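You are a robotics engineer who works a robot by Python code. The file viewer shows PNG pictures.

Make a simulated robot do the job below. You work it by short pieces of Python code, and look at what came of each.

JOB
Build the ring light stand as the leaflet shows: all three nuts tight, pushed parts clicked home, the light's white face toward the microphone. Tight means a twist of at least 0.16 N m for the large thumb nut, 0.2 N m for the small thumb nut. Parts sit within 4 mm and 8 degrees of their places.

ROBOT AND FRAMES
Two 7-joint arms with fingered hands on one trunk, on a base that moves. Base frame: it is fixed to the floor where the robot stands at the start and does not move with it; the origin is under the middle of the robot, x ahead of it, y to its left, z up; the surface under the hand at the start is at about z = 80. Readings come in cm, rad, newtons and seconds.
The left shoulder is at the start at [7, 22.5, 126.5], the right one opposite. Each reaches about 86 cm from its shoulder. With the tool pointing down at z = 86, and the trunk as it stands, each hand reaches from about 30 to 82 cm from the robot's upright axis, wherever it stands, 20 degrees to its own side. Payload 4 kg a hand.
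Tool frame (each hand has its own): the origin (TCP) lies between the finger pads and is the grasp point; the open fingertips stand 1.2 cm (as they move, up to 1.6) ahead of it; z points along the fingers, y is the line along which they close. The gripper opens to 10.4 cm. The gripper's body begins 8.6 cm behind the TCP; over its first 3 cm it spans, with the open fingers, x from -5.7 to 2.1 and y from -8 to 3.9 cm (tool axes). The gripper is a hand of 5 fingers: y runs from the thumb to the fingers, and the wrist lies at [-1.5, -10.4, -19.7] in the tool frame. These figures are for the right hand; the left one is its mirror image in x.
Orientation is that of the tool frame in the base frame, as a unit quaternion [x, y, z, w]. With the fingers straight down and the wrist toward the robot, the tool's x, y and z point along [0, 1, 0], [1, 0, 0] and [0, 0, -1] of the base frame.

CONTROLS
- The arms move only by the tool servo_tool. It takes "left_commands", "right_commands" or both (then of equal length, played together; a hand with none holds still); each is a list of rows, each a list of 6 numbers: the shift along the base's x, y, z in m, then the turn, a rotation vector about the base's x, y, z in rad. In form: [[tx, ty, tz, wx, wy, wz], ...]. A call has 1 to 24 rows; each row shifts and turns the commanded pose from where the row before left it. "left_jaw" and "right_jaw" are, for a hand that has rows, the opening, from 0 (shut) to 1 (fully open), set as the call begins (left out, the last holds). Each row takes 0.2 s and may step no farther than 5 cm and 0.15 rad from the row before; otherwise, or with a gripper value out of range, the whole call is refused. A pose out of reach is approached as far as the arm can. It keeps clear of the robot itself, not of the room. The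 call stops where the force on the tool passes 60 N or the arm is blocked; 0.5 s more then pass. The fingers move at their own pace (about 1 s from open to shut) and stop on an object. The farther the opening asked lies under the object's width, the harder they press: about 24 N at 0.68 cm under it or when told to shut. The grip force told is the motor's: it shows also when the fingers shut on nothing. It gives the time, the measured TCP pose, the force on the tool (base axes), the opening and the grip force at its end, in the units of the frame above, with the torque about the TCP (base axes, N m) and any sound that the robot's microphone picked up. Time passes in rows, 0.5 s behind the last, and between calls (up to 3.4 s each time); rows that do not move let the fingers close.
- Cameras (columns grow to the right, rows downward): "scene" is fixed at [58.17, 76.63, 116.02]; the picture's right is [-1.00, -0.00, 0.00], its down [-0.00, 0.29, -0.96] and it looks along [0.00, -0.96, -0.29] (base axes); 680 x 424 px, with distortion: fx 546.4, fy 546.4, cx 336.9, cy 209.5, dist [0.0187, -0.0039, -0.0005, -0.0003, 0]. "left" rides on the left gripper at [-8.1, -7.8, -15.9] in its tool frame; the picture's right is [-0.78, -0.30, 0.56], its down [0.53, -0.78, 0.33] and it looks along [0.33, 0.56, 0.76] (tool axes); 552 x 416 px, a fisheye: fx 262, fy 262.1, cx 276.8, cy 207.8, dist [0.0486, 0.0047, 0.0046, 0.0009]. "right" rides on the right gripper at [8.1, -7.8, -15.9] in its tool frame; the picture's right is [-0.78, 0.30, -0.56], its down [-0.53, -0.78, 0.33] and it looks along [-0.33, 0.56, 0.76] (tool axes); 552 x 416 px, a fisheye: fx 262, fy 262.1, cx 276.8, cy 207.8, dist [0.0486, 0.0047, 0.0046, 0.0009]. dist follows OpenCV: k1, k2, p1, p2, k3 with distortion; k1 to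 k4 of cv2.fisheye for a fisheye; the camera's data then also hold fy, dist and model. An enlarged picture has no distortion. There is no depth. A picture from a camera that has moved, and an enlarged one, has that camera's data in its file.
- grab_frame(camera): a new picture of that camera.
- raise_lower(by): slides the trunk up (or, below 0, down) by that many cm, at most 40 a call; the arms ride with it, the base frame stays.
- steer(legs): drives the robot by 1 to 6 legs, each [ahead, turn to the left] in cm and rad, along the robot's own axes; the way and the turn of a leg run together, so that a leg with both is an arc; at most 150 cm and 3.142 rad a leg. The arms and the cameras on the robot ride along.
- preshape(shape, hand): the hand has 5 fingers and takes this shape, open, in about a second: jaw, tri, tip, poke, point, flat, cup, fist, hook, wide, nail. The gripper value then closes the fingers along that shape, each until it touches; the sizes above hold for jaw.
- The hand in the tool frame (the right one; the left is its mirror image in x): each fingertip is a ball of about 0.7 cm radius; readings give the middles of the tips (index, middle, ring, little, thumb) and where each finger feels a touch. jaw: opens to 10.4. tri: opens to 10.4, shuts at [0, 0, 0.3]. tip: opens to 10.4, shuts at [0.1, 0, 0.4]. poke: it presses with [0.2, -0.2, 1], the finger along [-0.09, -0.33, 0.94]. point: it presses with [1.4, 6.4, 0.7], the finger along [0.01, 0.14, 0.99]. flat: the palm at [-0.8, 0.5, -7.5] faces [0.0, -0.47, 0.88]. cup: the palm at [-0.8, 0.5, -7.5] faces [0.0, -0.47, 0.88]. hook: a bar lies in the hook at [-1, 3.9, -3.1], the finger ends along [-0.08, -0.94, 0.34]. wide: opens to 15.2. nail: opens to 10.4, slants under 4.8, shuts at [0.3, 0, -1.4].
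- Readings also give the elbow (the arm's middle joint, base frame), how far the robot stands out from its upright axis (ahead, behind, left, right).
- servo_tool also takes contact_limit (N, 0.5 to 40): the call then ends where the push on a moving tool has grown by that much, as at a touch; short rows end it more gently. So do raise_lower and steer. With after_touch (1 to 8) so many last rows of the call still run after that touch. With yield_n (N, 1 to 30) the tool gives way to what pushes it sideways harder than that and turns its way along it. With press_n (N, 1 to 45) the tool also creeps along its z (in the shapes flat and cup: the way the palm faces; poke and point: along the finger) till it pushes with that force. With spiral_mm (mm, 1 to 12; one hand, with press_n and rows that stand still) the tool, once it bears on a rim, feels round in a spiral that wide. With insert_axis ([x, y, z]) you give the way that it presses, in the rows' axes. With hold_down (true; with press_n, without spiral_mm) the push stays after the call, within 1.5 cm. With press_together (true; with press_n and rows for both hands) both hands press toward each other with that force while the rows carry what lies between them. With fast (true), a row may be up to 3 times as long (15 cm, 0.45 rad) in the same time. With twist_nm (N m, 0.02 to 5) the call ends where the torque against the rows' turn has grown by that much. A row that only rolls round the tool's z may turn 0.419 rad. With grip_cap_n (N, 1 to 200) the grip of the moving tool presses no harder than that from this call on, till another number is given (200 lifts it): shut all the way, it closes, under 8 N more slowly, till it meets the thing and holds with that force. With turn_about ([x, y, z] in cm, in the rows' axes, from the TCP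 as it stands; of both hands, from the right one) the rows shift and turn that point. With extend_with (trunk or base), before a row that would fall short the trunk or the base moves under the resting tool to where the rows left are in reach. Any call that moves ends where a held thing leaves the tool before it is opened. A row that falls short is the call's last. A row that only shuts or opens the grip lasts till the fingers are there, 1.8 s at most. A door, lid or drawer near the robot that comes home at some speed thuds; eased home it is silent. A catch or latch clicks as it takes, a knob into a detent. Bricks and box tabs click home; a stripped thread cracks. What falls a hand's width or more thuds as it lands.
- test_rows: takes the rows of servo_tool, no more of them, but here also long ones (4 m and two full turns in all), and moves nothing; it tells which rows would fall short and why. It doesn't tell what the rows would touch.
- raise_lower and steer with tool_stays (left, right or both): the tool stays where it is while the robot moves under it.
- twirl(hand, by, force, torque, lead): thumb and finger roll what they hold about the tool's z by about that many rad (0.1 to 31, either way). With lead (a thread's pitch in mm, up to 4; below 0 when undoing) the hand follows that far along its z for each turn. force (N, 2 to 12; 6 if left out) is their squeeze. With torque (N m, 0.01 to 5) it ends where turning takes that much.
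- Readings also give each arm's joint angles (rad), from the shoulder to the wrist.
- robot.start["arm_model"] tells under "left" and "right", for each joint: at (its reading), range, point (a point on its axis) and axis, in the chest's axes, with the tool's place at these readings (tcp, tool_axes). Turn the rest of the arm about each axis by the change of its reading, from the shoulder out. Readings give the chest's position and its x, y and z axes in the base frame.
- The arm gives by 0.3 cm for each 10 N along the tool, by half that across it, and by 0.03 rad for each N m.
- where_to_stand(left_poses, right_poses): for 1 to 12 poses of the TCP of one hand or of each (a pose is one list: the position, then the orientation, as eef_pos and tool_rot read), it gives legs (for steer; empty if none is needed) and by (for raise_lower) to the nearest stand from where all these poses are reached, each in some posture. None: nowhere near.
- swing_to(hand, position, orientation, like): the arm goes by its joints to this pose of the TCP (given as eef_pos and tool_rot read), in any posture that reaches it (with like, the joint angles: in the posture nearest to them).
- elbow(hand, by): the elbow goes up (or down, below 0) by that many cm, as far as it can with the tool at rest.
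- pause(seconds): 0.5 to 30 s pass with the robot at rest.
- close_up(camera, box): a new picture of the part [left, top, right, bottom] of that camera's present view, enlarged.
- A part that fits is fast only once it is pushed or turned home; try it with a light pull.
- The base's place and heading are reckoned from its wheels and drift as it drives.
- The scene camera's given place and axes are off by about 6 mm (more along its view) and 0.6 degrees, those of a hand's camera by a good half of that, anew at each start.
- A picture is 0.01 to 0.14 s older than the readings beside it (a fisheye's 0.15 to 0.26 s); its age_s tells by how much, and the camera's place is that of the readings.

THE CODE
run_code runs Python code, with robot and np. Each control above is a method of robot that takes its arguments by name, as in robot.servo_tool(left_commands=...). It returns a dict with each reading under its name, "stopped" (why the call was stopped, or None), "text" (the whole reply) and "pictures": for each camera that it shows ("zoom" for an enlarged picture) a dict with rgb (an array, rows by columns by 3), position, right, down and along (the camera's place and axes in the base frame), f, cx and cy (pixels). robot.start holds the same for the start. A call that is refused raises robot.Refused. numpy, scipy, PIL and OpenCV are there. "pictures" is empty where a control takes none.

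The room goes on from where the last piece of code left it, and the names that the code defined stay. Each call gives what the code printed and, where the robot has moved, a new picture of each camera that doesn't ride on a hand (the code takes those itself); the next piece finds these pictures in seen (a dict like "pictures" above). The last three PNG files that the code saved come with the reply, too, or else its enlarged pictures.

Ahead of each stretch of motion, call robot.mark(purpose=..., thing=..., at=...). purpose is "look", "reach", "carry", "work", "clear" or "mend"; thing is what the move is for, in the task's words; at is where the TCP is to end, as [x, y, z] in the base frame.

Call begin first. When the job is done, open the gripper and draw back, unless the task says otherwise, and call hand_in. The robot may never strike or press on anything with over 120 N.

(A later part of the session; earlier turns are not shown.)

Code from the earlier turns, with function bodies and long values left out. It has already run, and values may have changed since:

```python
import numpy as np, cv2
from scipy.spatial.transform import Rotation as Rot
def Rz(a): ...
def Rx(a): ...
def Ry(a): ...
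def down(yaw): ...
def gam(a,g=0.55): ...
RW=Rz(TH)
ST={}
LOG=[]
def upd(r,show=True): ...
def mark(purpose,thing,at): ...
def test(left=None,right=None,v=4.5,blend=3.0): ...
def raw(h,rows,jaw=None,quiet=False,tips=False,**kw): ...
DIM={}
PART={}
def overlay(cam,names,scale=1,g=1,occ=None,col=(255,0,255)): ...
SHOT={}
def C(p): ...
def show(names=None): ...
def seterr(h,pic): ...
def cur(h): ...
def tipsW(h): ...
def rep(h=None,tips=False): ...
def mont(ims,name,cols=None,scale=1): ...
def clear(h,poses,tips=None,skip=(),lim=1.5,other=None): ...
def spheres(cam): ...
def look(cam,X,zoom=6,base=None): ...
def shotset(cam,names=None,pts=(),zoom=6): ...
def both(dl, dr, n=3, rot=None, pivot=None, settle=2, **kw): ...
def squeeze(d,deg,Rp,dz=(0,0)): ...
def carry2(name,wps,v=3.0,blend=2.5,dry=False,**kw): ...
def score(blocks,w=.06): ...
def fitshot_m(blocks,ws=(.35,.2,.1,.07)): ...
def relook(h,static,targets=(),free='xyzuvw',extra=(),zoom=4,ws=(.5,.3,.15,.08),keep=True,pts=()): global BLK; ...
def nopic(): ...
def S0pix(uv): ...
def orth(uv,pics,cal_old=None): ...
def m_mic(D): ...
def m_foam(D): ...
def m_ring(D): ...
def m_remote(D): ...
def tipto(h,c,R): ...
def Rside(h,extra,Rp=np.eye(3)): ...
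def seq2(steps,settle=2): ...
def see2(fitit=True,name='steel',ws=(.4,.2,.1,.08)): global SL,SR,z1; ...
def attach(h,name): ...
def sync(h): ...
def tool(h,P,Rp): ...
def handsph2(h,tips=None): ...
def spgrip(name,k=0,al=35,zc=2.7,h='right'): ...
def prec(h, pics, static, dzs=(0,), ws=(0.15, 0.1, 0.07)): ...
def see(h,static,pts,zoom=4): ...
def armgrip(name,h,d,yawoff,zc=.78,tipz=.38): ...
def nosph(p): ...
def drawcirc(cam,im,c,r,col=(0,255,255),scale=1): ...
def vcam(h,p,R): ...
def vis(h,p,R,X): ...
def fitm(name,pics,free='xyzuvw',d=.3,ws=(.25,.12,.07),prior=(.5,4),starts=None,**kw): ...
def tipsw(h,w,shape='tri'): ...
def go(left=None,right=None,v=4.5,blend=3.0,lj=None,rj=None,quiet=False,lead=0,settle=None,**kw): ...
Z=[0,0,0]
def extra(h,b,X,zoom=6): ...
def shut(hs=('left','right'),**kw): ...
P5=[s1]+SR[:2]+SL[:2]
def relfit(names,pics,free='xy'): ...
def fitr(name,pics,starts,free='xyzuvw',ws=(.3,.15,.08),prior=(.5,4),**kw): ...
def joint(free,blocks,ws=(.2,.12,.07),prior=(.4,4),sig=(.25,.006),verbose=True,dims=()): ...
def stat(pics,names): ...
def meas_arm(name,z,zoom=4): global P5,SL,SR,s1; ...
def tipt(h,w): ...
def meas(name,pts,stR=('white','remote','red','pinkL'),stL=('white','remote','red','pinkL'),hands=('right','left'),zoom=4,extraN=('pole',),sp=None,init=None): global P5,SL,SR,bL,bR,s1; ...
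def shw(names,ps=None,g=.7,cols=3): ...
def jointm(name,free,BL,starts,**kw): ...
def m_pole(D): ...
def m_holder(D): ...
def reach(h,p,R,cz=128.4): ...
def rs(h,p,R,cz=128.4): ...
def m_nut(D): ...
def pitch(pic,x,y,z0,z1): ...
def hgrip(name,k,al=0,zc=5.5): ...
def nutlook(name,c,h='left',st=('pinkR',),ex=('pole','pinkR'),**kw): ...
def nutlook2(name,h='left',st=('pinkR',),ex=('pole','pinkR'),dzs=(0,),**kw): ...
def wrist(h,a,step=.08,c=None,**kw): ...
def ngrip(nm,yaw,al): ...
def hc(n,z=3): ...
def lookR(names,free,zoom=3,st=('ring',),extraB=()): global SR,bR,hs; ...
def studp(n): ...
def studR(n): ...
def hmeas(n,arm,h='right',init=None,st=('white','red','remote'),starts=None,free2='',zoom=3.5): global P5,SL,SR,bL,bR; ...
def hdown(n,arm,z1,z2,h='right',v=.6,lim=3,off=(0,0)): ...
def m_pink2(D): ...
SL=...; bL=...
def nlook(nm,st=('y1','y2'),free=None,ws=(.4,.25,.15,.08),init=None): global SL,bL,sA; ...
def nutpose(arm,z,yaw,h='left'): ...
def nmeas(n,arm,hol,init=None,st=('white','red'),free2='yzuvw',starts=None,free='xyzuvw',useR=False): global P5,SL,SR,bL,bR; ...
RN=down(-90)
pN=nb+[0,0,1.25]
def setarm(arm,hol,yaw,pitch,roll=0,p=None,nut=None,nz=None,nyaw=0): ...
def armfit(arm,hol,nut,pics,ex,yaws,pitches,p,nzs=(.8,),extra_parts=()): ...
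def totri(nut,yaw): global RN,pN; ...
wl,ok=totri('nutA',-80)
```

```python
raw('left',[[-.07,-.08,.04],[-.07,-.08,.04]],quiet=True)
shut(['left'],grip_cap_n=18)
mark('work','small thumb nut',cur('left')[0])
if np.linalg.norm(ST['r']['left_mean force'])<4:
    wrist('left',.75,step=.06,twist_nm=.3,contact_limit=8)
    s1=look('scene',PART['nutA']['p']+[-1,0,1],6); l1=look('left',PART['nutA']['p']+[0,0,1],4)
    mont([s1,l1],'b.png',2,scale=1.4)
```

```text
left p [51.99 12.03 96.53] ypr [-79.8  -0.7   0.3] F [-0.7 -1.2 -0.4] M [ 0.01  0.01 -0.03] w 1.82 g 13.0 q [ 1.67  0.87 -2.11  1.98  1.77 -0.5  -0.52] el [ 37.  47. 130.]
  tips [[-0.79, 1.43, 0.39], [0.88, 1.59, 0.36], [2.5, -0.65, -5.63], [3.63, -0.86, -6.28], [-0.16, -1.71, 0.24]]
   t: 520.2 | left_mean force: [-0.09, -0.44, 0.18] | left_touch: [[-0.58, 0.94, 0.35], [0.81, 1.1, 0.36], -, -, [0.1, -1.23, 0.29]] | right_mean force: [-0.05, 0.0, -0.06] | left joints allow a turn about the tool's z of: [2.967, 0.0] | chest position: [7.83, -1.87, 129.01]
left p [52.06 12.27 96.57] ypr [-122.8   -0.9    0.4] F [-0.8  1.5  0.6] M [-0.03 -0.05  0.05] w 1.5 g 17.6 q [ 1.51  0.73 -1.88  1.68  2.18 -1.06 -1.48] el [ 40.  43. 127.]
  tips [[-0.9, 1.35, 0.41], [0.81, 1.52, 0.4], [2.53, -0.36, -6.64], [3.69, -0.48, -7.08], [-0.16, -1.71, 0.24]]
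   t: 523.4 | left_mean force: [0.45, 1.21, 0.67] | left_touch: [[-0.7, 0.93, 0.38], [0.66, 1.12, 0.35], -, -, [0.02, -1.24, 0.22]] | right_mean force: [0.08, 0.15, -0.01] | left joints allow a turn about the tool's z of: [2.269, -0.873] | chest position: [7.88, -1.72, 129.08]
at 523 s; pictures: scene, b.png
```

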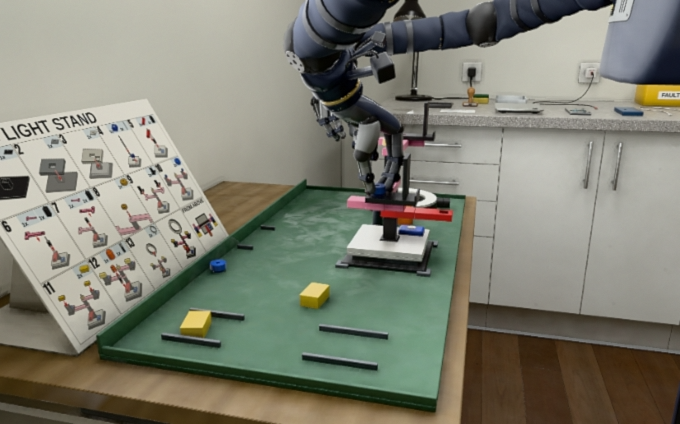

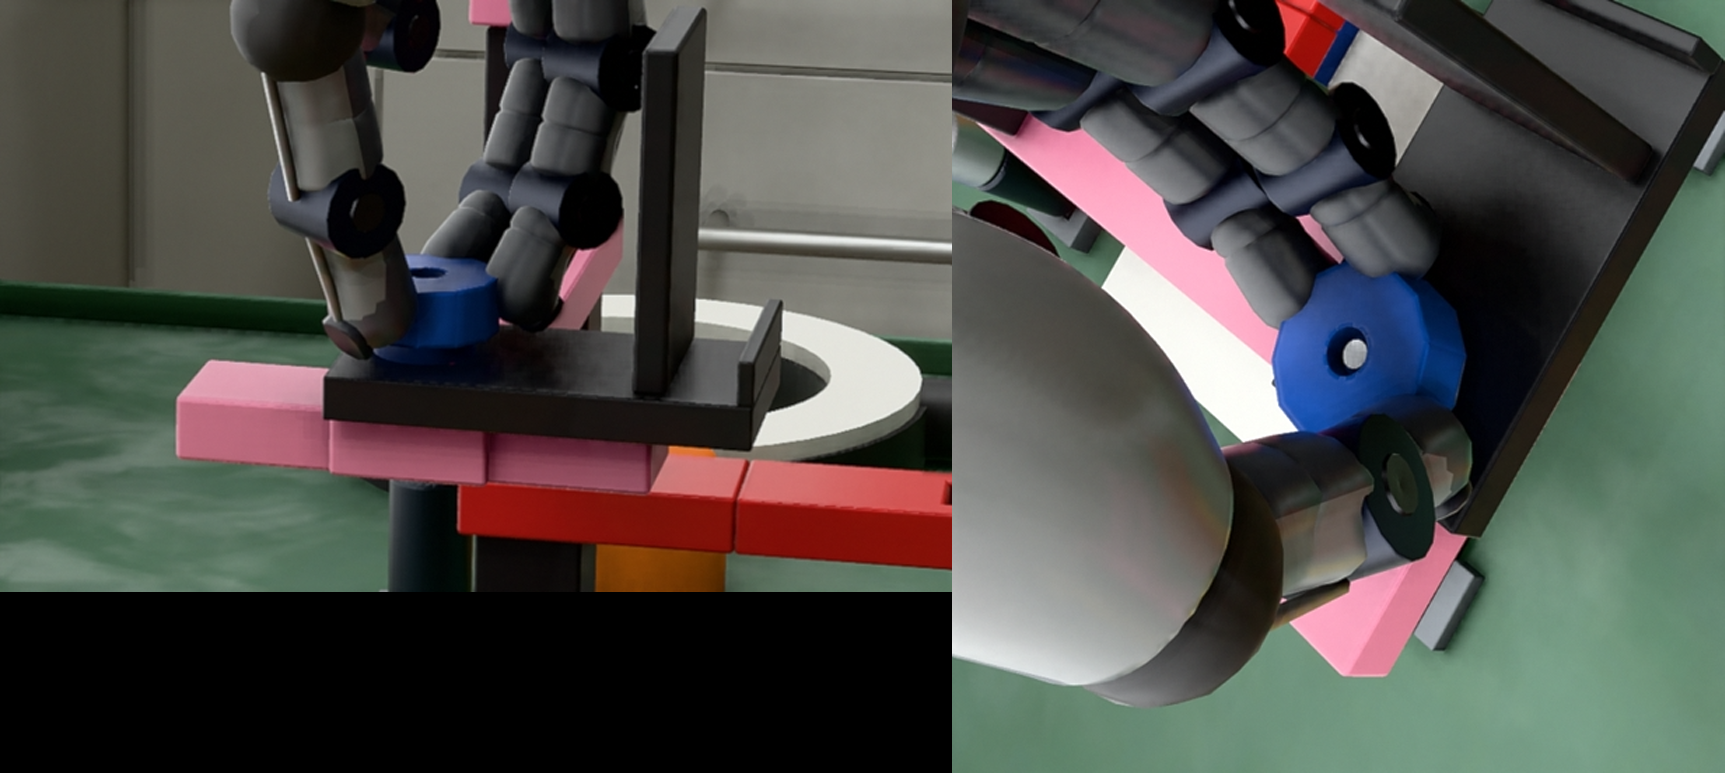

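```python
pl,Rl=cur('left')
for a in (0,40,55,65,75,85): print(a,end=' '); clear('left',[(pl,Rz(a)@Rl)],tipsw('left',3.2),skip=['nutA'],lim=1.2)
test([(pl,Rz(35)@Rl),(pl,Rz(70)@Rl)])
```

```text
0 clear left {'pinkL': (1.13, 'middle8', 0), 'h1': (0.26, 'index8', 0)}
40 clear left {'pinkL': (1.09, 'index8', 0), 'h1': (0.27, 'index8', 0)}
55 clear left {'pinkL': (1.08, 'index8', 0), 'h1': (0.28, 'index8', 0)}
65 clear left {'pinkL': (1.08, 'index8', 0), 'h1': (0.26, 'index8', 0)}
75 clear left {'pinkL': (1.08, 'index8', 0), 'h1': (0.24, 'index8', 0)}
85 clear left {'pinkL': (1.08, 'index8', 0), 'h1': (-0.23, 'thumb4', 0)}
13 rows: every row is in reach
left fingertips at the last pose, as now bent (base frame): [[52.9, -1.8, 96.2], [54.5, -1.3, 96.2], [55.3, 1.2, 103.2], [56.3, 1.8, 103.7], [52.4, 1.3, 96.3]]
at 523 s; pictures: scene
```

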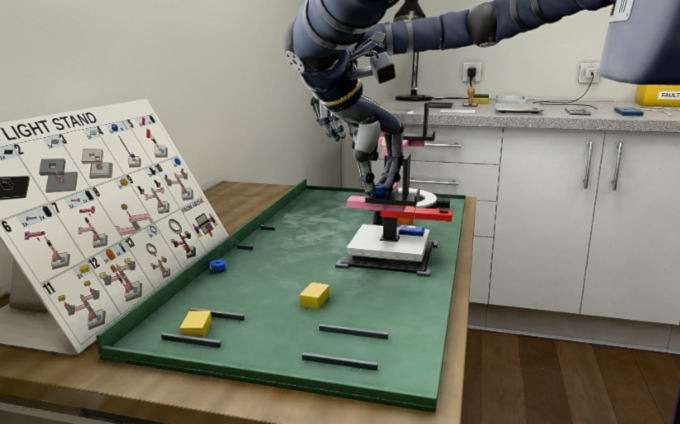

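```python
P0=ST['left']['p'].copy()*.5+.5*np.array(LOG[-2]['left_eef_pos'])@RW
def stroke(back,fwd,tw,P0,jaw=3.6):
    n=int(np.ceil(back/.125)); d=(P0-ST['left']['p'])/n
    raw('left',[Z]+[[*d,0,0,back/n]]*n+[Z],jaw=jaw/10.4,quiet=True)
    e=P0-ST['left']['p']; print('err',e.round(2),'F',ST['left']['F'].round(1))
    if np.linalg.norm(e)>.22: raw('left',[e*.35,e*.35],quiet=True); print('err2',(P0-ST['left']['p']).round(2))
    upd(robot.servo_tool(left_commands=[[0.]*6],left_jaw=0.0)); print('shut F',ST['left']['F'].round(1),'M',ST['left']['M'].round(2),ST['r'].get('left_touch'))
    if np.linalg.norm(ST['left']['F'])>5: print('too much side force'); return True
    r=wrist('left',fwd,step=.07,twist_nm=tw,contact_limit=8)
    return bool(r['stopped'])
done=stroke(1.08,1.08,.3,P0)
```

```text
err [0.17 0.17 0.02] F [-0.3 -0.2 -0.2]
err2 [-0.12  0.17  0.07]
shut F [ 0.1 -0.2  0.9] M [-0.02 -0.01 -0.01] [[-0.55, 1.23, 0.29], [0.45, 1.13, 0.42], None, None, [-0.06, -1.18, 0.31]]
left p [52.12 12.   96.41] ypr [-122.7   -0.7    0.4] F [ 0.3 -1.3  0.2] M [-0.02 -0.01  0.07] w 1.72 g 18.1 q [ 1.51  0.73 -1.87  1.68  2.18 -1.06 -1.46] el [ 41.  43. 127.]
  tips [[-0.93, 1.51, 0.36], [0.99, 1.42, 0.46], [2.53, -0.38, -6.5], [3.71, -0.6, -7.07], [-0.1, -1.68, 0.27]]
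   t: 532.6 | left_mean force: [0.69, 0.47, 0.11] | left_touch: [[-0.64, 1.1, 0.4], [0.54, 1.22, 0.4], -, -, [-0.16, -1.23, 0.28]] | right_mean force: [0.34, -0.06, -0.17] | left joints allow a turn about the tool's z of: [2.269, -0.873] | chest position: [7.92, -1.91, 128.7]
at 533 s; pictures: scene
```

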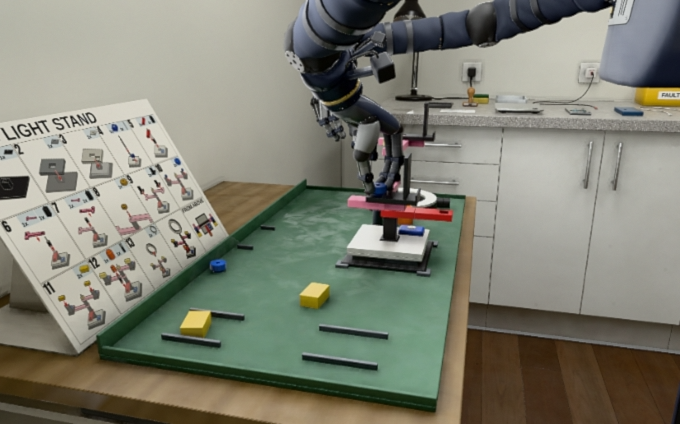

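```python
def stroke(back,fwd,tw,P0,jaw=3.6,bias=(.12,.14,0)):
    n=int(np.ceil(back/.125)); d=(P0+bias-ST['left']['p'])/n
    raw('left',[Z]+[[*d,0,0,back/n]]*n+[Z],jaw=jaw/10.4,quiet=True)
    e=P0-ST['left']['p']; print('err',e.round(2),'F',ST['left']['F'].round(1))
    if np.linalg.norm(e)>.33: raw('left',[e*.3,e*.3],quiet=True); print('err2',(P0-ST['left']['p']).round(2))
    upd(robot.servo_tool(left_commands=[[0.]*6],left_jaw=0.0)); print('shut F',ST['left']['F'].round(1),'M',ST['left']['M'].round(2),ST['r'].get('left_touch'))
    if np.linalg.norm(ST['left']['F'])>5: print('too much side force'); return True
    r=wrist('left',fwd,step=.07,twist_nm=tw,contact_limit=8)
    return bool(r['stopped'])
for i in range(2):
    done=stroke(1.08,1.08,.3,P0,bias=(0,.05,0))
    if done: break
s1=look('scene',PART['nutA']['p']+[-1,0,1],6); l1=look('left',PART['nutA']['p']+[0,0,1],4)
mont([s1,l1],'b.png',2,scale=1.4)
```

```text
err [ 0.16 -0.1  -0.13] F [-0.7 -0.1  0.3]
shut F [ 0.3 -0.8 -0.6] M [-0.01  0.03  0.  ] [[-0.86, 1.16, 0.39], [0.63, 0.96, 0.39], None, None, [-0.16, -1.03, 0.3]]
left p [51.92 11.61 96.64] ypr [-121.5   -1.1    0.4] F [ 3.1 -6.   1. ] M [-0.05 -0.05  0.05] w 0.89 g 18.4 q [ 1.5   0.74 -1.84  1.7   2.16 -1.05 -1.43] el [ 40.  43. 126.]
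  tips [[-1.02, 1.34, 0.46], [0.98, 0.76, 0.2], [2.52, -0.5, -6.59], [3.68, -0.49, -7.07], [0.78, -0.19, -0.21]]
   t: 543.5 | left_touch: [[-0.96, 0.99, 0.55], -, -, -, [0.7, -0.07, 0.56]] | left joints allow a turn about the tool's z of: [2.269, -0.873] | chest position: [7.8, -2.0, 128.72] | stopped in row 17 (left hand): the force on the tool changed by as much as was asked; the commanded pose now lies on the row's line, as far along as the tool got
at 544 s; pictures: scene, b.png
```

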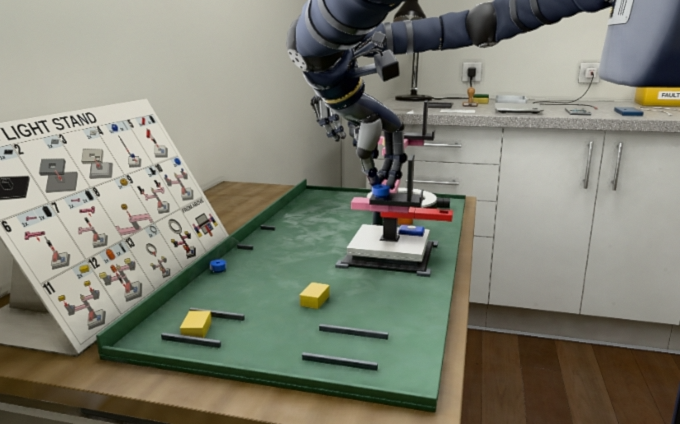

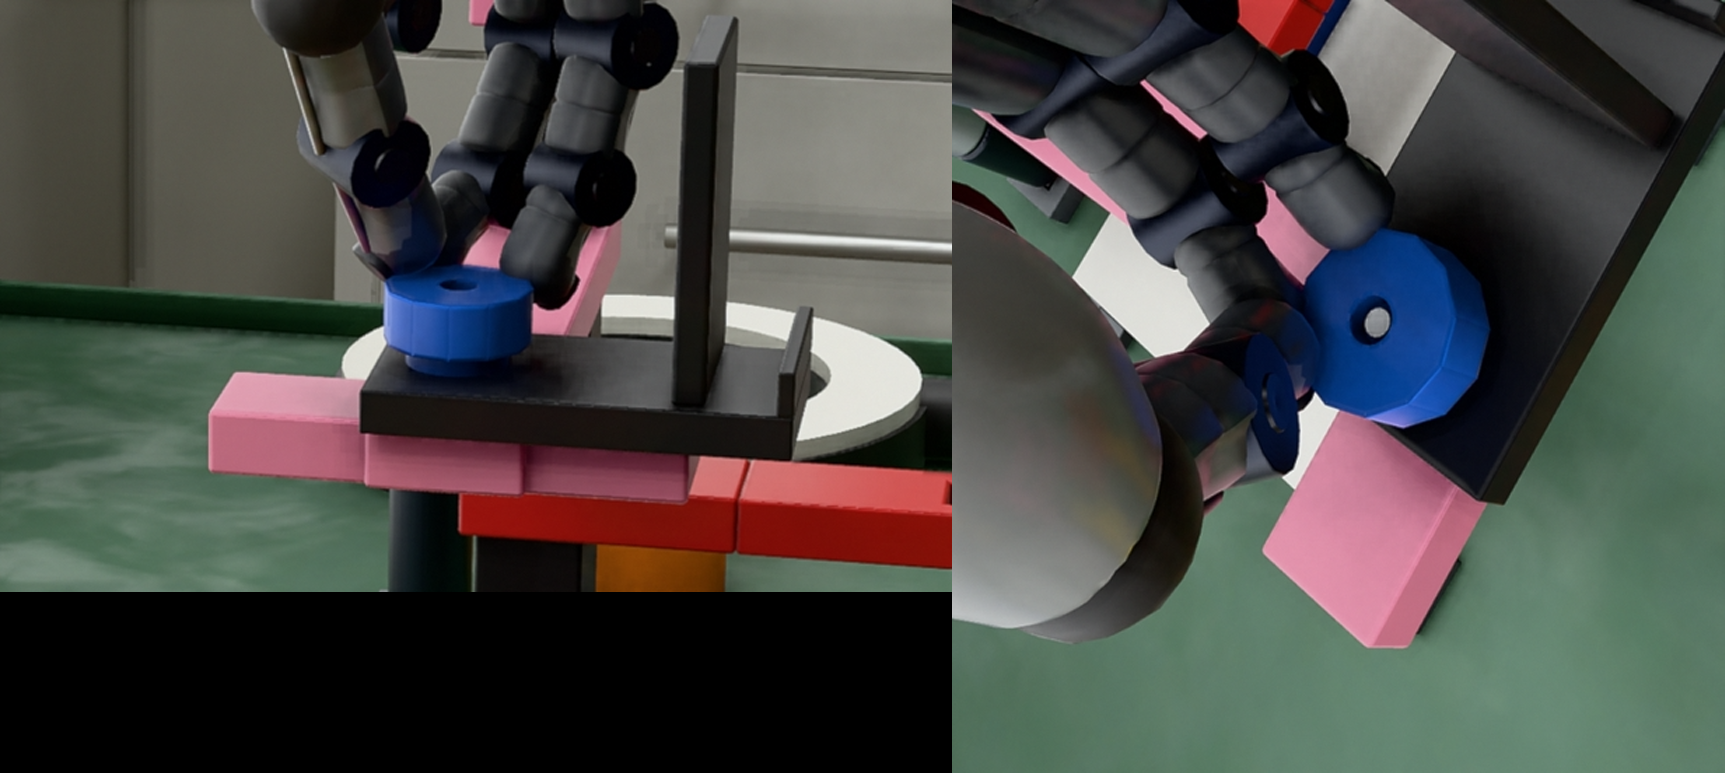

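```python
mark('mend','small thumb nut',cur('left')[0]+[0,0,.7])
raw('left',[[0,.1,.35],[0,.15,.35],Z],jaw=3.8/10.4,tips=True)
def armlook(arm,hol,nut,yaws,pitches,p,nzs=(.8,),init=None,h='left',extra_parts=()):
    global bL,SL,P5
    S=studp(arm); c=S+[0,0,1.6]; old=SHOT[bL['shot']].copy() if init is None else np.array(init,float)
    bL,SL=shotset('left',['white','red'],pts=[c,S+[-3.5,0,2]],zoom=4); SHOT[bL['shot']]=old
    s1=look('scene',c+[-1,0,0],6); P5=[s1]+SL[:2]
    armfit(arm,hol,nut,P5,stat(SL,['white','red']),yaws,pitches,p,nzs,extra_parts); seterr('left',bL)
    if nut: print('tcp-nut',(cur('left')[0]-PART[nut]['p']).round(2),'tips',(tipsW('left')-PART[nut]['p'])[[0,1,4]].round(2).tolist())
armlook('pinkL','h1','nutA',np.arange(88,93.5,.4),np.arange(0,3.7,.4),[51.85,-.6,93.55])
```

```text
left p [51.97 12.27 97.41] ypr [-121.6   -0.9    0.3] F [0.9 0.  0.2] M [-0.02 -0.01  0.  ] w 3.93 g 0.0 q [ 1.51  0.75 -1.84  1.71  2.17 -1.08 -1.43] el [ 40.  44. 126.]
  tips [[-0.77, 2.62, 0.33], [0.89, 2.66, 0.4], [2.48, -0.76, -5.56], [3.59, -0.81, -6.18], [-0.02, -2.66, 0.32]]
   t: 544.6 | left joints allow a turn about the tool's z of: [2.269, -0.873] | chest position: [7.97, -2.0, 128.58]
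331 [51.47 12.08 95.21] [16.9 -0.1 -1.2]
328 [51.47 12.07 95.21] [ 1.6 -0.5 -1.1]
{'left128': ([0.03, -0.01, -0.15], [-5.9, -1.7, -4.8])}
nut rel holder [-0.01  0.    0.79]
pinkL [51.83 -0.61 93.45] [91.5  1.  -0.5]
h1 [51.49 12.06 94.42] [ 1.3 -0.5 -1.1]
holder rel stud [0.01 0.04 0.02]
err left [-0.   -0.11 -0.08] [-5.9 -1.7 -4.8]
tcp-nut [0.31 0.11 2.27] tips [[-1.72, -1.72, 1.98], [-0.33, -2.63, 1.93], [1.68, 2.39, 1.91]]
at 545 s; pictures: scene, b.png
```

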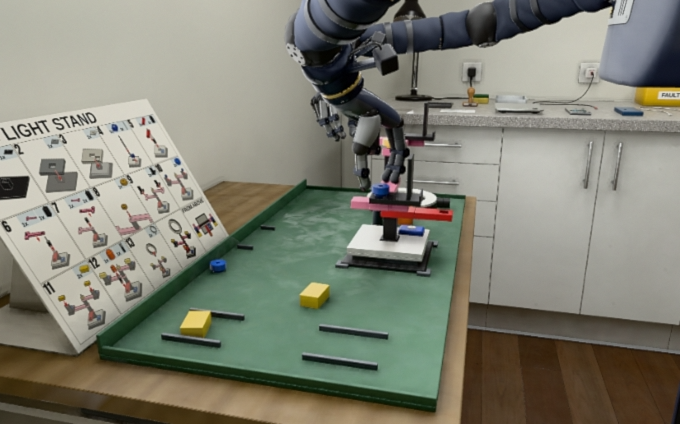

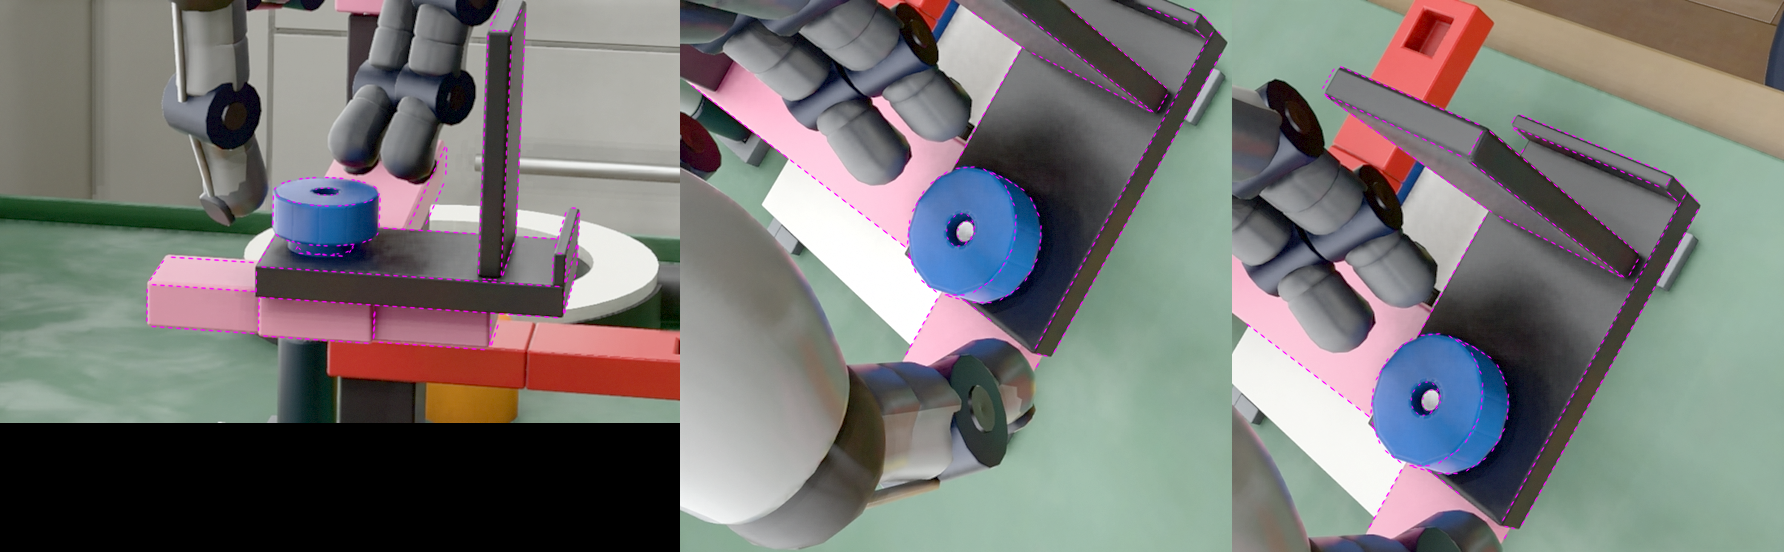

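```python
pl,Rl=cur('left'); A=PART['nutA']['R'][:,2]; RN=Rot.from_rotvec(np.cross([0,0,1],A)).as_matrix()@down(-68); pN=PART['nutA']['p']+A*1.14+[.05,0,0]
clear('left',[(pN,RN)],tipsw('left',3.7))
mark('reach','small thumb nut',pN)
go([(pN+[0,0,.9],RN),(pN,RN)],None,v=3.5,blend=.2,lj=3.7/10.4)
armlook('pinkL','h1','nutA',np.arange(89.5,92.5,.4),np.arange(0.4,2.5,.4),[51.85,-.6,93.5])
```

```text
clear left {'pinkL': (0.98, 'index8', 0), 'nutA': (0.57, 'thumb8', 0), 'h1': (0.19, 'middle8', 0)}
left p [51.5  12.07 96.31] ypr [-68.3  -1.4  -0.3] F [-0.3  0.3  0.7] M [ 0.01 -0.02  0.01] w 3.79 g 0.0 q [ 1.69  0.9  -2.15  2.07  1.4  -0.44 -0.01] el [ 37.  48. 130.]
   t: 547.7 | left_mean force: [0.09, -0.06, -0.34] | right_mean force: [-0.23, 0.43, 0.01] | left joints allow a turn about the tool's z of: [0.0, 0.0] | chest position: [7.92, -1.74, 128.64]
368 [51.5  12.04 95.17] [ 0.3 -0.5 -1.5]
365 [51.48 12.04 95.19] [14.9 -0.1 -1.6]
{'left129': ([0.18, 0.07, -0.15], [-4.7, -1.1, -6.0])}
nut rel holder [ 0.02 -0.05  0.73]
pinkL [51.88 -0.62 93.48] [91.7  1.1 -0.3]
h1 [51.49 12.07 94.44] [ 1.2 -0.5 -1.5]
holder rel stud [-0.01  0.05  0.03]
err left [ 0.17 -0.06 -0.11] [-4.7 -1.1 -6. ]
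tcp-nut [0.17 0.08 1.11] tips [[0.42, -2.65, 0.84], [1.96, -1.92, 0.72], [-0.83, 2.53, 0.73]]
at 548 s; pictures: scene, b.png
```

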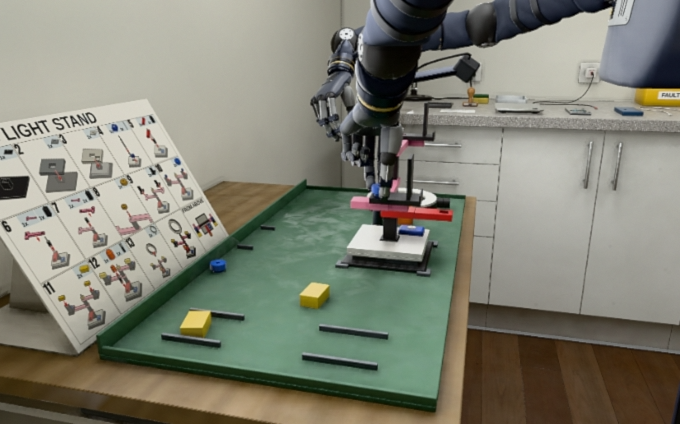

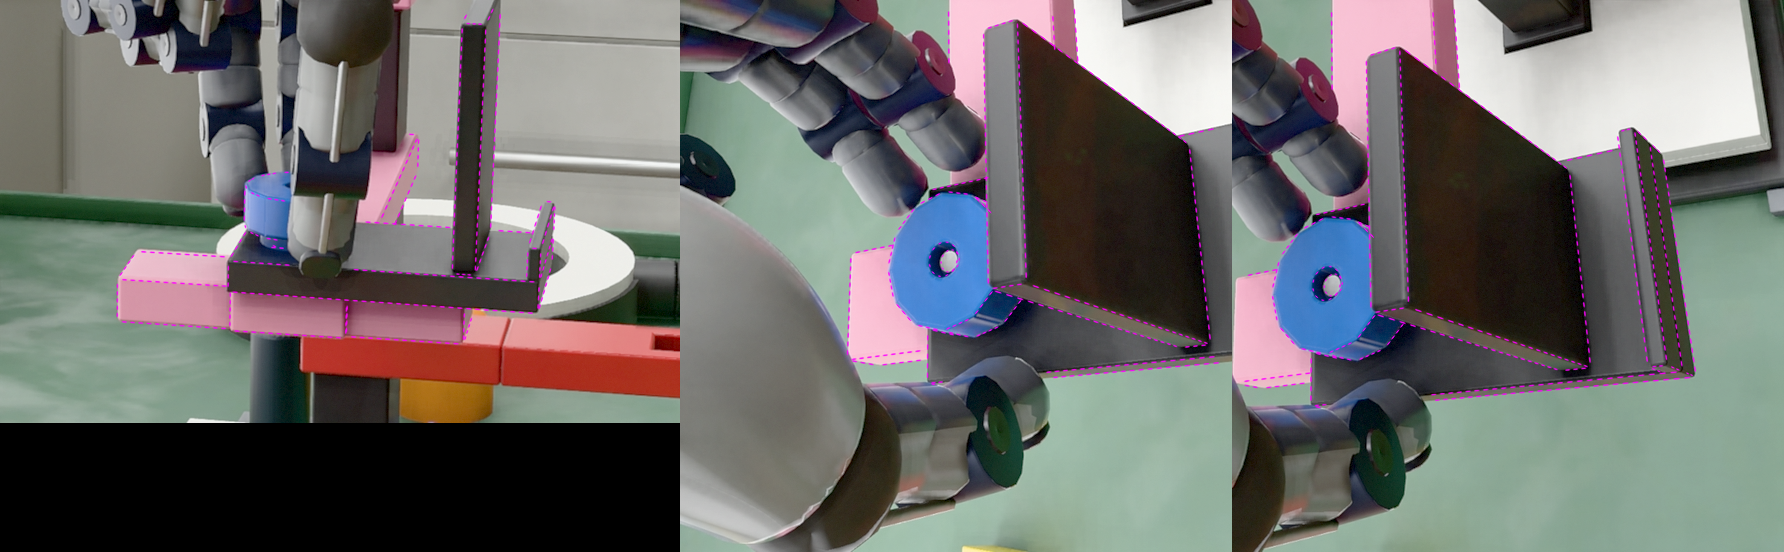

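```python
import inspect
import re
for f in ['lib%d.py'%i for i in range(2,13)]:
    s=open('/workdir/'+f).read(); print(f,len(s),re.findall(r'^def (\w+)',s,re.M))
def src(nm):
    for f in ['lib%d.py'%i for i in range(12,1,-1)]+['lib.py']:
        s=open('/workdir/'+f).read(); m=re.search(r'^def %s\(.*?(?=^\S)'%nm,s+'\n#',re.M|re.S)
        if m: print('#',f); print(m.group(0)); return
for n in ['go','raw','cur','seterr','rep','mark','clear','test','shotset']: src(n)
```

```text
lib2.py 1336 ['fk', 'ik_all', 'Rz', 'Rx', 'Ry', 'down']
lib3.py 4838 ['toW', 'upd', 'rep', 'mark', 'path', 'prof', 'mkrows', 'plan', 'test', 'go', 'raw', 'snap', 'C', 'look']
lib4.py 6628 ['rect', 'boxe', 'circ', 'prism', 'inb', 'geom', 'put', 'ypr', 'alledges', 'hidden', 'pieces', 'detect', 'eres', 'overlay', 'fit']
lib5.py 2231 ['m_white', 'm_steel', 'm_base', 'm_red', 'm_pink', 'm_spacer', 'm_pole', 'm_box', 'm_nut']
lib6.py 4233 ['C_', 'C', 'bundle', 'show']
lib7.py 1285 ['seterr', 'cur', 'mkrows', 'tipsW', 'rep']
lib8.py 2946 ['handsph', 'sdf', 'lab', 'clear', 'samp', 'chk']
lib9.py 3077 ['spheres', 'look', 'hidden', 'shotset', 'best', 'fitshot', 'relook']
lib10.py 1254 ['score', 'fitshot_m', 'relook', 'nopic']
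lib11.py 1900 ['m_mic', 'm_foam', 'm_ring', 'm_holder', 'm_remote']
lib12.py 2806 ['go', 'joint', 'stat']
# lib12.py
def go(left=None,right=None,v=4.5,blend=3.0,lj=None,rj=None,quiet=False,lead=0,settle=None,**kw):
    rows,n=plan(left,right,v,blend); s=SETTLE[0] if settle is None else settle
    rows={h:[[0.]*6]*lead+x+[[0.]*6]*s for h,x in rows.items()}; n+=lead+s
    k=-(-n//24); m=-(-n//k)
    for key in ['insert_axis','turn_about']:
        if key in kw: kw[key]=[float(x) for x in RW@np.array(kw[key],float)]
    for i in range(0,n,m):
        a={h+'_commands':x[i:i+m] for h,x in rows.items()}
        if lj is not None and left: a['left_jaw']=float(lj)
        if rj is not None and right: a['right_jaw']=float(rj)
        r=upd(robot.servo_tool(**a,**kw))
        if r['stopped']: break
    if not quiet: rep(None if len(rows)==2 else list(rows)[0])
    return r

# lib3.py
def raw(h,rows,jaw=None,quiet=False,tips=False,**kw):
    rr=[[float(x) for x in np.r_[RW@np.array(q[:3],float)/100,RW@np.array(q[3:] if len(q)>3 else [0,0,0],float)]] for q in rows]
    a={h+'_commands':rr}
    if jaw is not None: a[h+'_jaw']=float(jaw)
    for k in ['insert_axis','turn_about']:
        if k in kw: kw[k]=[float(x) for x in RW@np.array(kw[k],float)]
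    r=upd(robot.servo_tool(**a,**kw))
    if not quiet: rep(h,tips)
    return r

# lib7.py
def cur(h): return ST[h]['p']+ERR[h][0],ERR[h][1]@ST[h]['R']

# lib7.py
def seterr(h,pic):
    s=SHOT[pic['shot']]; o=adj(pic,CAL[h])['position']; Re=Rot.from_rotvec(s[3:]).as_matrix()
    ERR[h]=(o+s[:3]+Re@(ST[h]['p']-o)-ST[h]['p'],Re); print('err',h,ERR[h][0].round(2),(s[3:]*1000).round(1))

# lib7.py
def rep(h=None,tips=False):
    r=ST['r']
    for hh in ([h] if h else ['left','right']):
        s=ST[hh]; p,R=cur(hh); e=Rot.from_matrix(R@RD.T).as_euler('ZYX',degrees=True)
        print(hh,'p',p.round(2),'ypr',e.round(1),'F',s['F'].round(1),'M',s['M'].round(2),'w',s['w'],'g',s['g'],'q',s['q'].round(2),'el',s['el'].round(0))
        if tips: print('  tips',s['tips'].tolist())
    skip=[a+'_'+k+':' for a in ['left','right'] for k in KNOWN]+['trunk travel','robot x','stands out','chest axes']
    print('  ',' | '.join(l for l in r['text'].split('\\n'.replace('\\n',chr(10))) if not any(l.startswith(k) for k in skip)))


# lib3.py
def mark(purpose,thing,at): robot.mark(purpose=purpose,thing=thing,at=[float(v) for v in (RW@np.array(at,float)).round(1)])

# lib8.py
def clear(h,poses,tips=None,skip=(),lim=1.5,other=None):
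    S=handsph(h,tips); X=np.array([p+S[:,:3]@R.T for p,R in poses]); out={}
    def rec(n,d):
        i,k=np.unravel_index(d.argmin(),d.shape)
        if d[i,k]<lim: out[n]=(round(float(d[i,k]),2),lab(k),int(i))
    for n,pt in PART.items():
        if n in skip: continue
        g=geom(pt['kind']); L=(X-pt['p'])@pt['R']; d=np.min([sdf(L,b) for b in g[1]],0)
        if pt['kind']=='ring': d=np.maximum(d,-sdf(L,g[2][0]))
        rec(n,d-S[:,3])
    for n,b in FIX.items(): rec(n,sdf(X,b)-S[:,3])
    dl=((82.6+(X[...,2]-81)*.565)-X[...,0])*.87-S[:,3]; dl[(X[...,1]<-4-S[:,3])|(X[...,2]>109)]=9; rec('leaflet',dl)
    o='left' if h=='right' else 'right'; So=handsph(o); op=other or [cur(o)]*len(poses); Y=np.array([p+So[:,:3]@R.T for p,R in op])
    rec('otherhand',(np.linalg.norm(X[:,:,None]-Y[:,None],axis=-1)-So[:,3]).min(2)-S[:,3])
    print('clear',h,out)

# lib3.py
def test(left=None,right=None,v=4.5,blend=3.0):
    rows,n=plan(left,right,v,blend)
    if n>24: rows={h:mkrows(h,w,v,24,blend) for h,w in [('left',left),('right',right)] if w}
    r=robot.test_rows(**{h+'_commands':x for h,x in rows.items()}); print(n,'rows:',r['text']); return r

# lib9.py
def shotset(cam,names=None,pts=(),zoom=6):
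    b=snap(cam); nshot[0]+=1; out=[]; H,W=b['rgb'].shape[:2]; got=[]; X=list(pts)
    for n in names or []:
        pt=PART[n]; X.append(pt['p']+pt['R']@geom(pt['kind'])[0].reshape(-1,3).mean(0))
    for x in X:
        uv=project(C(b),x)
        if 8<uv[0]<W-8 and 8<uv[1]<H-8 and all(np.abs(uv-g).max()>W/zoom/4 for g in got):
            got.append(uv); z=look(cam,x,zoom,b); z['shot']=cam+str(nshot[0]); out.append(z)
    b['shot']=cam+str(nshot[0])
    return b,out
at 548 s; pictures: none, as the robot has not moved
```

```python
rep('left',True)
mark('work','small thumb nut (left)',cur('left')[0])
P0=ST['left']['p'].copy()
shut(['left'],grip_cap_n=22)
if np.linalg.norm(ST['left']['F'])<5:
    r=wrist('left',0.93,step=.06,twist_nm=.3,contact_limit=8)
```

```text
left p [51.67 12.12 96.28] ypr [-68.3  -1.3  -0.3] F [-0.3  0.3  0.7] M [ 0.01 -0.02  0.01] w 3.79 g 0.0 q [ 1.69  0.9  -2.15  2.07  1.4  -0.44 -0.01] el [ 37.  48. 130.]
  tips [[-0.77, 2.62, 0.33], [0.93, 2.51, 0.44], [2.5, -0.69, -5.53], [3.59, -0.81, -6.18], [-0.02, -2.66, 0.32]]
   t: 547.7 | left_mean force: [0.09, -0.06, -0.34] | right_mean force: [-0.23, 0.43, 0.01] | left joints allow a turn about the tool's z of: [0.0, 0.0] | chest position: [7.92, -1.74, 128.64]
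left p [51.67 12.15 96.28] ypr [-68.3  -1.3  -0.3] F [-0.9  0.2  0.4] M [-0.01  0.06 -0.02] w 1.93 g 15.3 q [ 1.69  0.9  -2.15  2.07  1.41 -0.44 -0.01] el [ 37.  48. 130.]
  tips [[-0.9, 1.73, 0.36], [0.9, 1.52, 0.27], [2.43, -0.75, -5.76], [3.64, -0.78, -6.42], [-0.1, -1.59, 0.36]]
   t: 549.0 | left_mean force: [-0.04, -0.02, -0.05] | left_touch: [[-0.57, 1.3, 0.45], [0.56, 1.16, 0.35], -, -, [-0.13, -1.18, 0.35]] | right_mean force: [0.17, -0.21, -0.08] | left joints allow a turn about the tool's z of: [0.0, 0.0] | chest position: [7.92, -1.72, 128.64]
left p [51.7  12.07 96.35] ypr [-121.    -1.4   -0.1] F [ 2.4  0.  -0.8] M [0.03 0.02 0.2 ] w 1.76 g 21.7 q [ 1.51  0.75 -1.87  1.7   2.18 -1.04 -1.44] el [ 40.  44. 126.]
  tips [[-0.93, 1.63, 0.29], [1.01, 1.4, 0.39], [2.54, -0.48, -6.47], [3.62, -0.5, -7.13], [0.21, -1.45, 0.14]]
   t: 554.1 | left_mean force: [1.6, -0.3, 0.31] | left_touch: [[-0.64, 1.3, 0.28], [0.71, 1.2, 0.42], -, -, [0.25, -1.07, 0.25]] | right_mean force: [-0.13, 0.06, 0.03] | left joints allow a turn about the tool's z of: [2.269, -0.698] | chest position: [7.92, -1.76, 128.54]
at 554 s; pictures: scene
```

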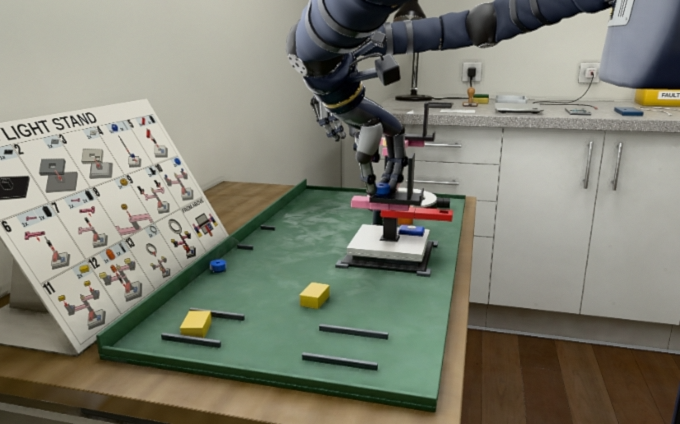

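```python
S=studp('pinkL')
a=look('scene',S+[-1,0,2],6); b=look('left',S+[-1,0,1.5],3)
mont([gam(a['rgb'],.6),gam(b['rgb'],.6)],'b.png',2,scale=1.3)
print(P0-ST['left']['p'])
```

```text
[-0.031  0.044 -0.07 ]
at 554 s; pictures: b.png
```

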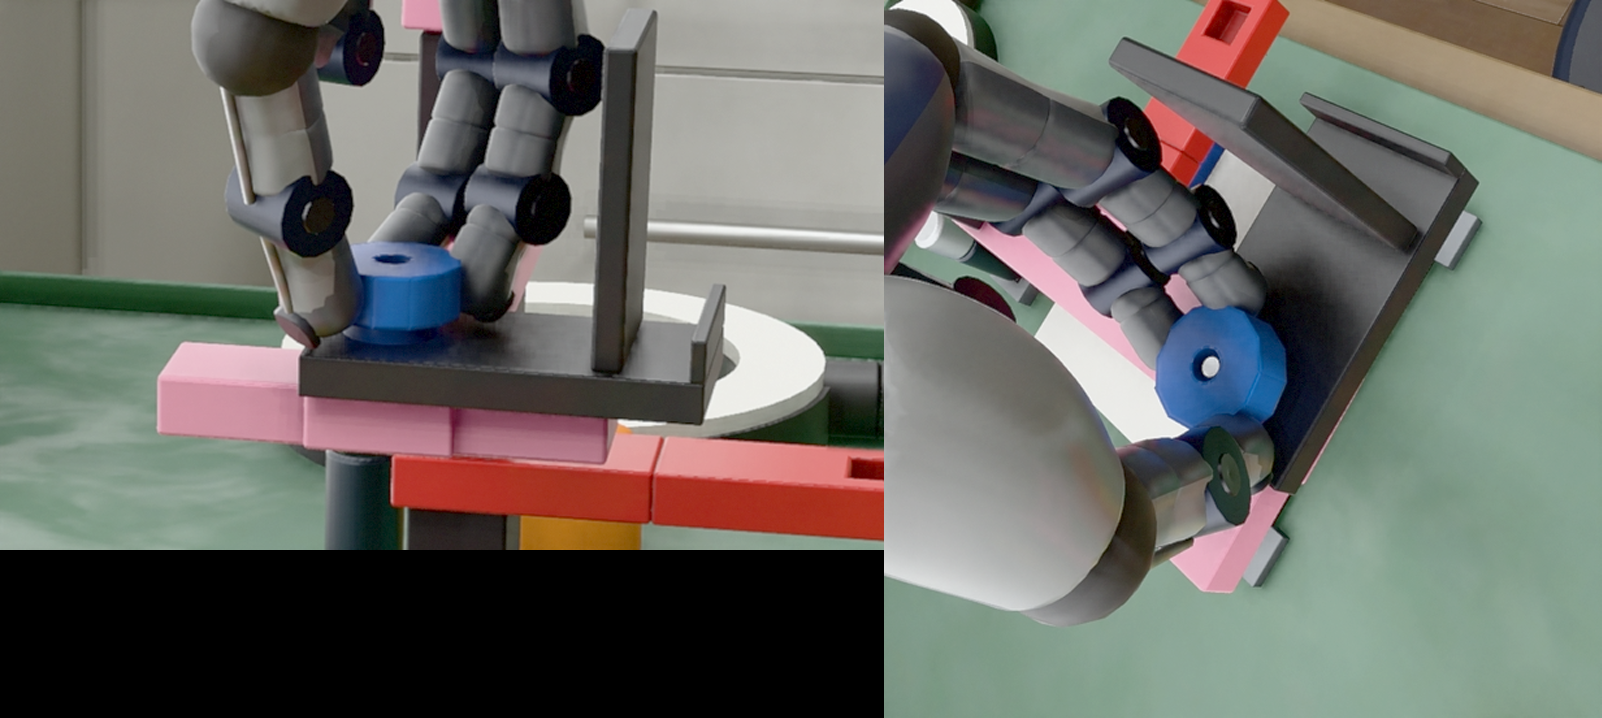

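```python
done=stroke(.65,.62,.3,P0,jaw=3.7,bias=(.08,.1,-.03)); print(done)
```

```text
err [ 0.18 -0.12  0.23] F [ 0.8 -0.2  0.3]
shut F [ 0.9 -3.1  1.8] M [-0.15 -0.1  -0.04] [[-1.32, 1.86, 1.15], [1.31, 2.1, 1.33], None, None, [0.0, -1.24, 0.25]]
left p [51.98 12.22 96.28] ypr [-96.8  -1.7  -0.1] F [ 2.  -2.1  1. ] M [-0.13 -0.07  0.27] w 1.85 g 21.9 q [ 1.55  0.86 -1.96  1.85  2.06 -0.73 -1.03] el [ 37.  46. 128.]
  tips [[-0.88, 2.13, 0.44], [1.04, 1.51, 0.3], [2.54, -0.42, -6.47], [3.71, -0.6, -6.98], [-0.41, -1.44, 0.22]]
   t: 560.1 | left_touch: [[-1.07, 2.29, 1.29], [0.81, 1.14, 0.24], -, -, [-0.33, -1.06, 0.32]] | left joints allow a turn about the tool's z of: [2.618, -0.349] | chest position: [7.87, -1.82, 128.74] | stopped in row 4 (left hand): the torque grew by the amount asked; the commanded pose is now the measured one
True
at 560 s; pictures: scene
```

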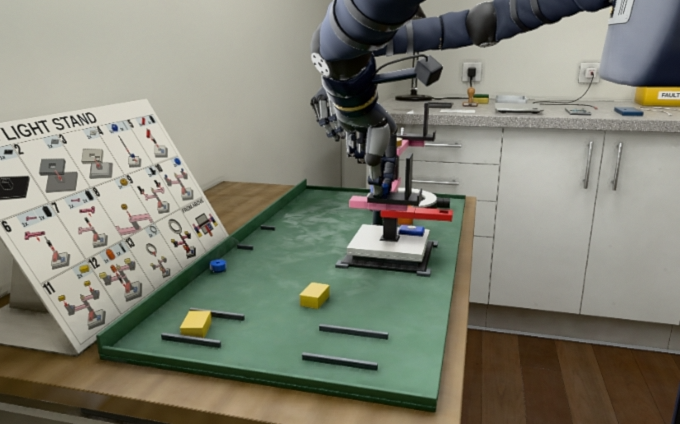

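```python
a=look('scene',S+[-1,0,2],6); b=look('left',S+[-1,0,1.5],3)
mont([gam(a['rgb'],.6),gam(b['rgb'],.6)],'b.png',2,scale=1.3)
print(P0-ST['left']['p'])
```

```text
[-0.314 -0.106  0.   ]
at 560 s; pictures: b.png
```

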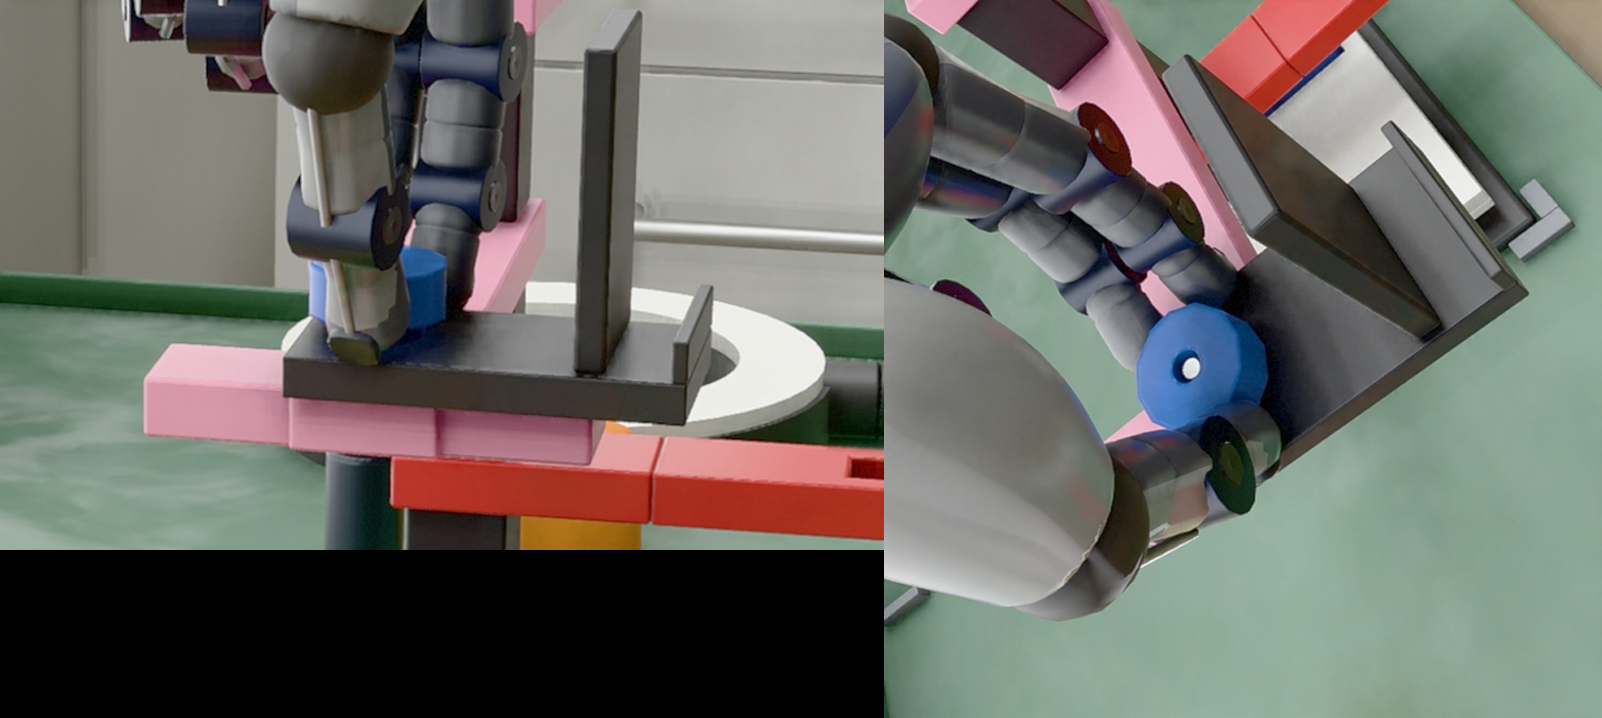

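```python
def regrip(back,P,jaw=3.7):
    n=max(2,int(np.ceil(back/.125))); d=(P-ST['left']['p'])/n
    raw('left',[Z]+[[*d,0,0,back/n]]*n+[Z],jaw=jaw/10.4,quiet=True)
    e=P-ST['left']['p']; print('err',e.round(2),'F',ST['left']['F'].round(1))
    return e
def goodtouch():
    T=ST['r'].get('left_touch'); print('touch',T,'F',ST['left']['F'].round(1),'M',ST['left']['M'].round(2))
    return T is not None and all(T[i] is not None and abs(T[i][2]-.35)<.4 and np.hypot(*T[i][:2])<1.75 for i in (0,1,4))
mark('mend','small thumb nut (left)',cur('left')[0])
e=regrip(.35,P0+[.12,.05,.16])
```

```text
err [ 0.13  0.13 -0.09] F [ 0.1  0.2 -0.2]
at 562 s; pictures: scene
```

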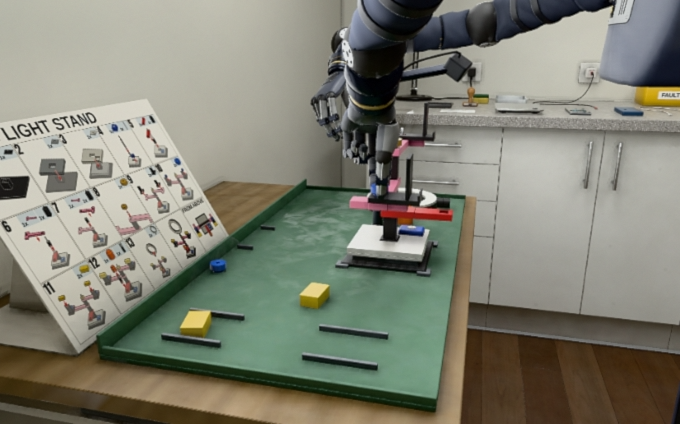

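```python
raw('left',[Z,Z,[.05,.03,-.08],Z],jaw=2.7/10.4,quiet=True); print((ST['left']['p']-P0).round(2),ST['left']['F'].round(1))
mark('work','small thumb nut (left)',cur('left')[0])
upd(robot.servo_tool(left_commands=[[0.]*6],left_jaw=0.0,grip_cap_n=24))
if goodtouch():
    r=wrist('left',.75,step=.05,twist_nm=.3,contact_limit=8); goodtouch()
```

```text
[0.   0.03 0.06] [ 0.4 -0.6 -0.3]
touch [[-0.53, 1.22, 0.29], [0.66, 1.29, 0.31], None, None, [-0.06, -0.99, 0.17]] F [ 0.8 -0.3  0.3] M [-0.04 -0.02 -0.03]
left p [51.76 12.28 96.41] ypr [-104.4   -1.7   -0.1] F [0.2 2.3 1.8] M [-0.05 -0.06  0.31] w 1.76 g 24.0 q [ 1.54  0.83 -1.92  1.81  2.12 -0.84 -1.18] el [ 38.  46. 127.]
  tips [[-0.82, 1.13, 0.27], [0.85, 1.78, 0.39], [2.53, -0.49, -6.47], [3.63, -0.45, -7.05], [-0.04, -1.35, 0.21]]
   t: 568.9 | left_touch: [[-0.4, 0.87, 0.24], [0.67, 1.51, 0.43], -, -, [0.18, -1.04, 0.26]] | left joints allow a turn about the tool's z of: [2.443, -0.524] | chest position: [7.87, -1.9, 128.41] | stopped in row 12 (left hand): the torque grew by the amount asked; the commanded pose is now the measured one
touch [[-0.4, 0.87, 0.24], [0.67, 1.51, 0.43], None, None, [0.18, -1.04, 0.26]] F [0.2 2.3 1.8] M [-0.05 -0.06  0.31]
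at 569 s; pictures: scene
```

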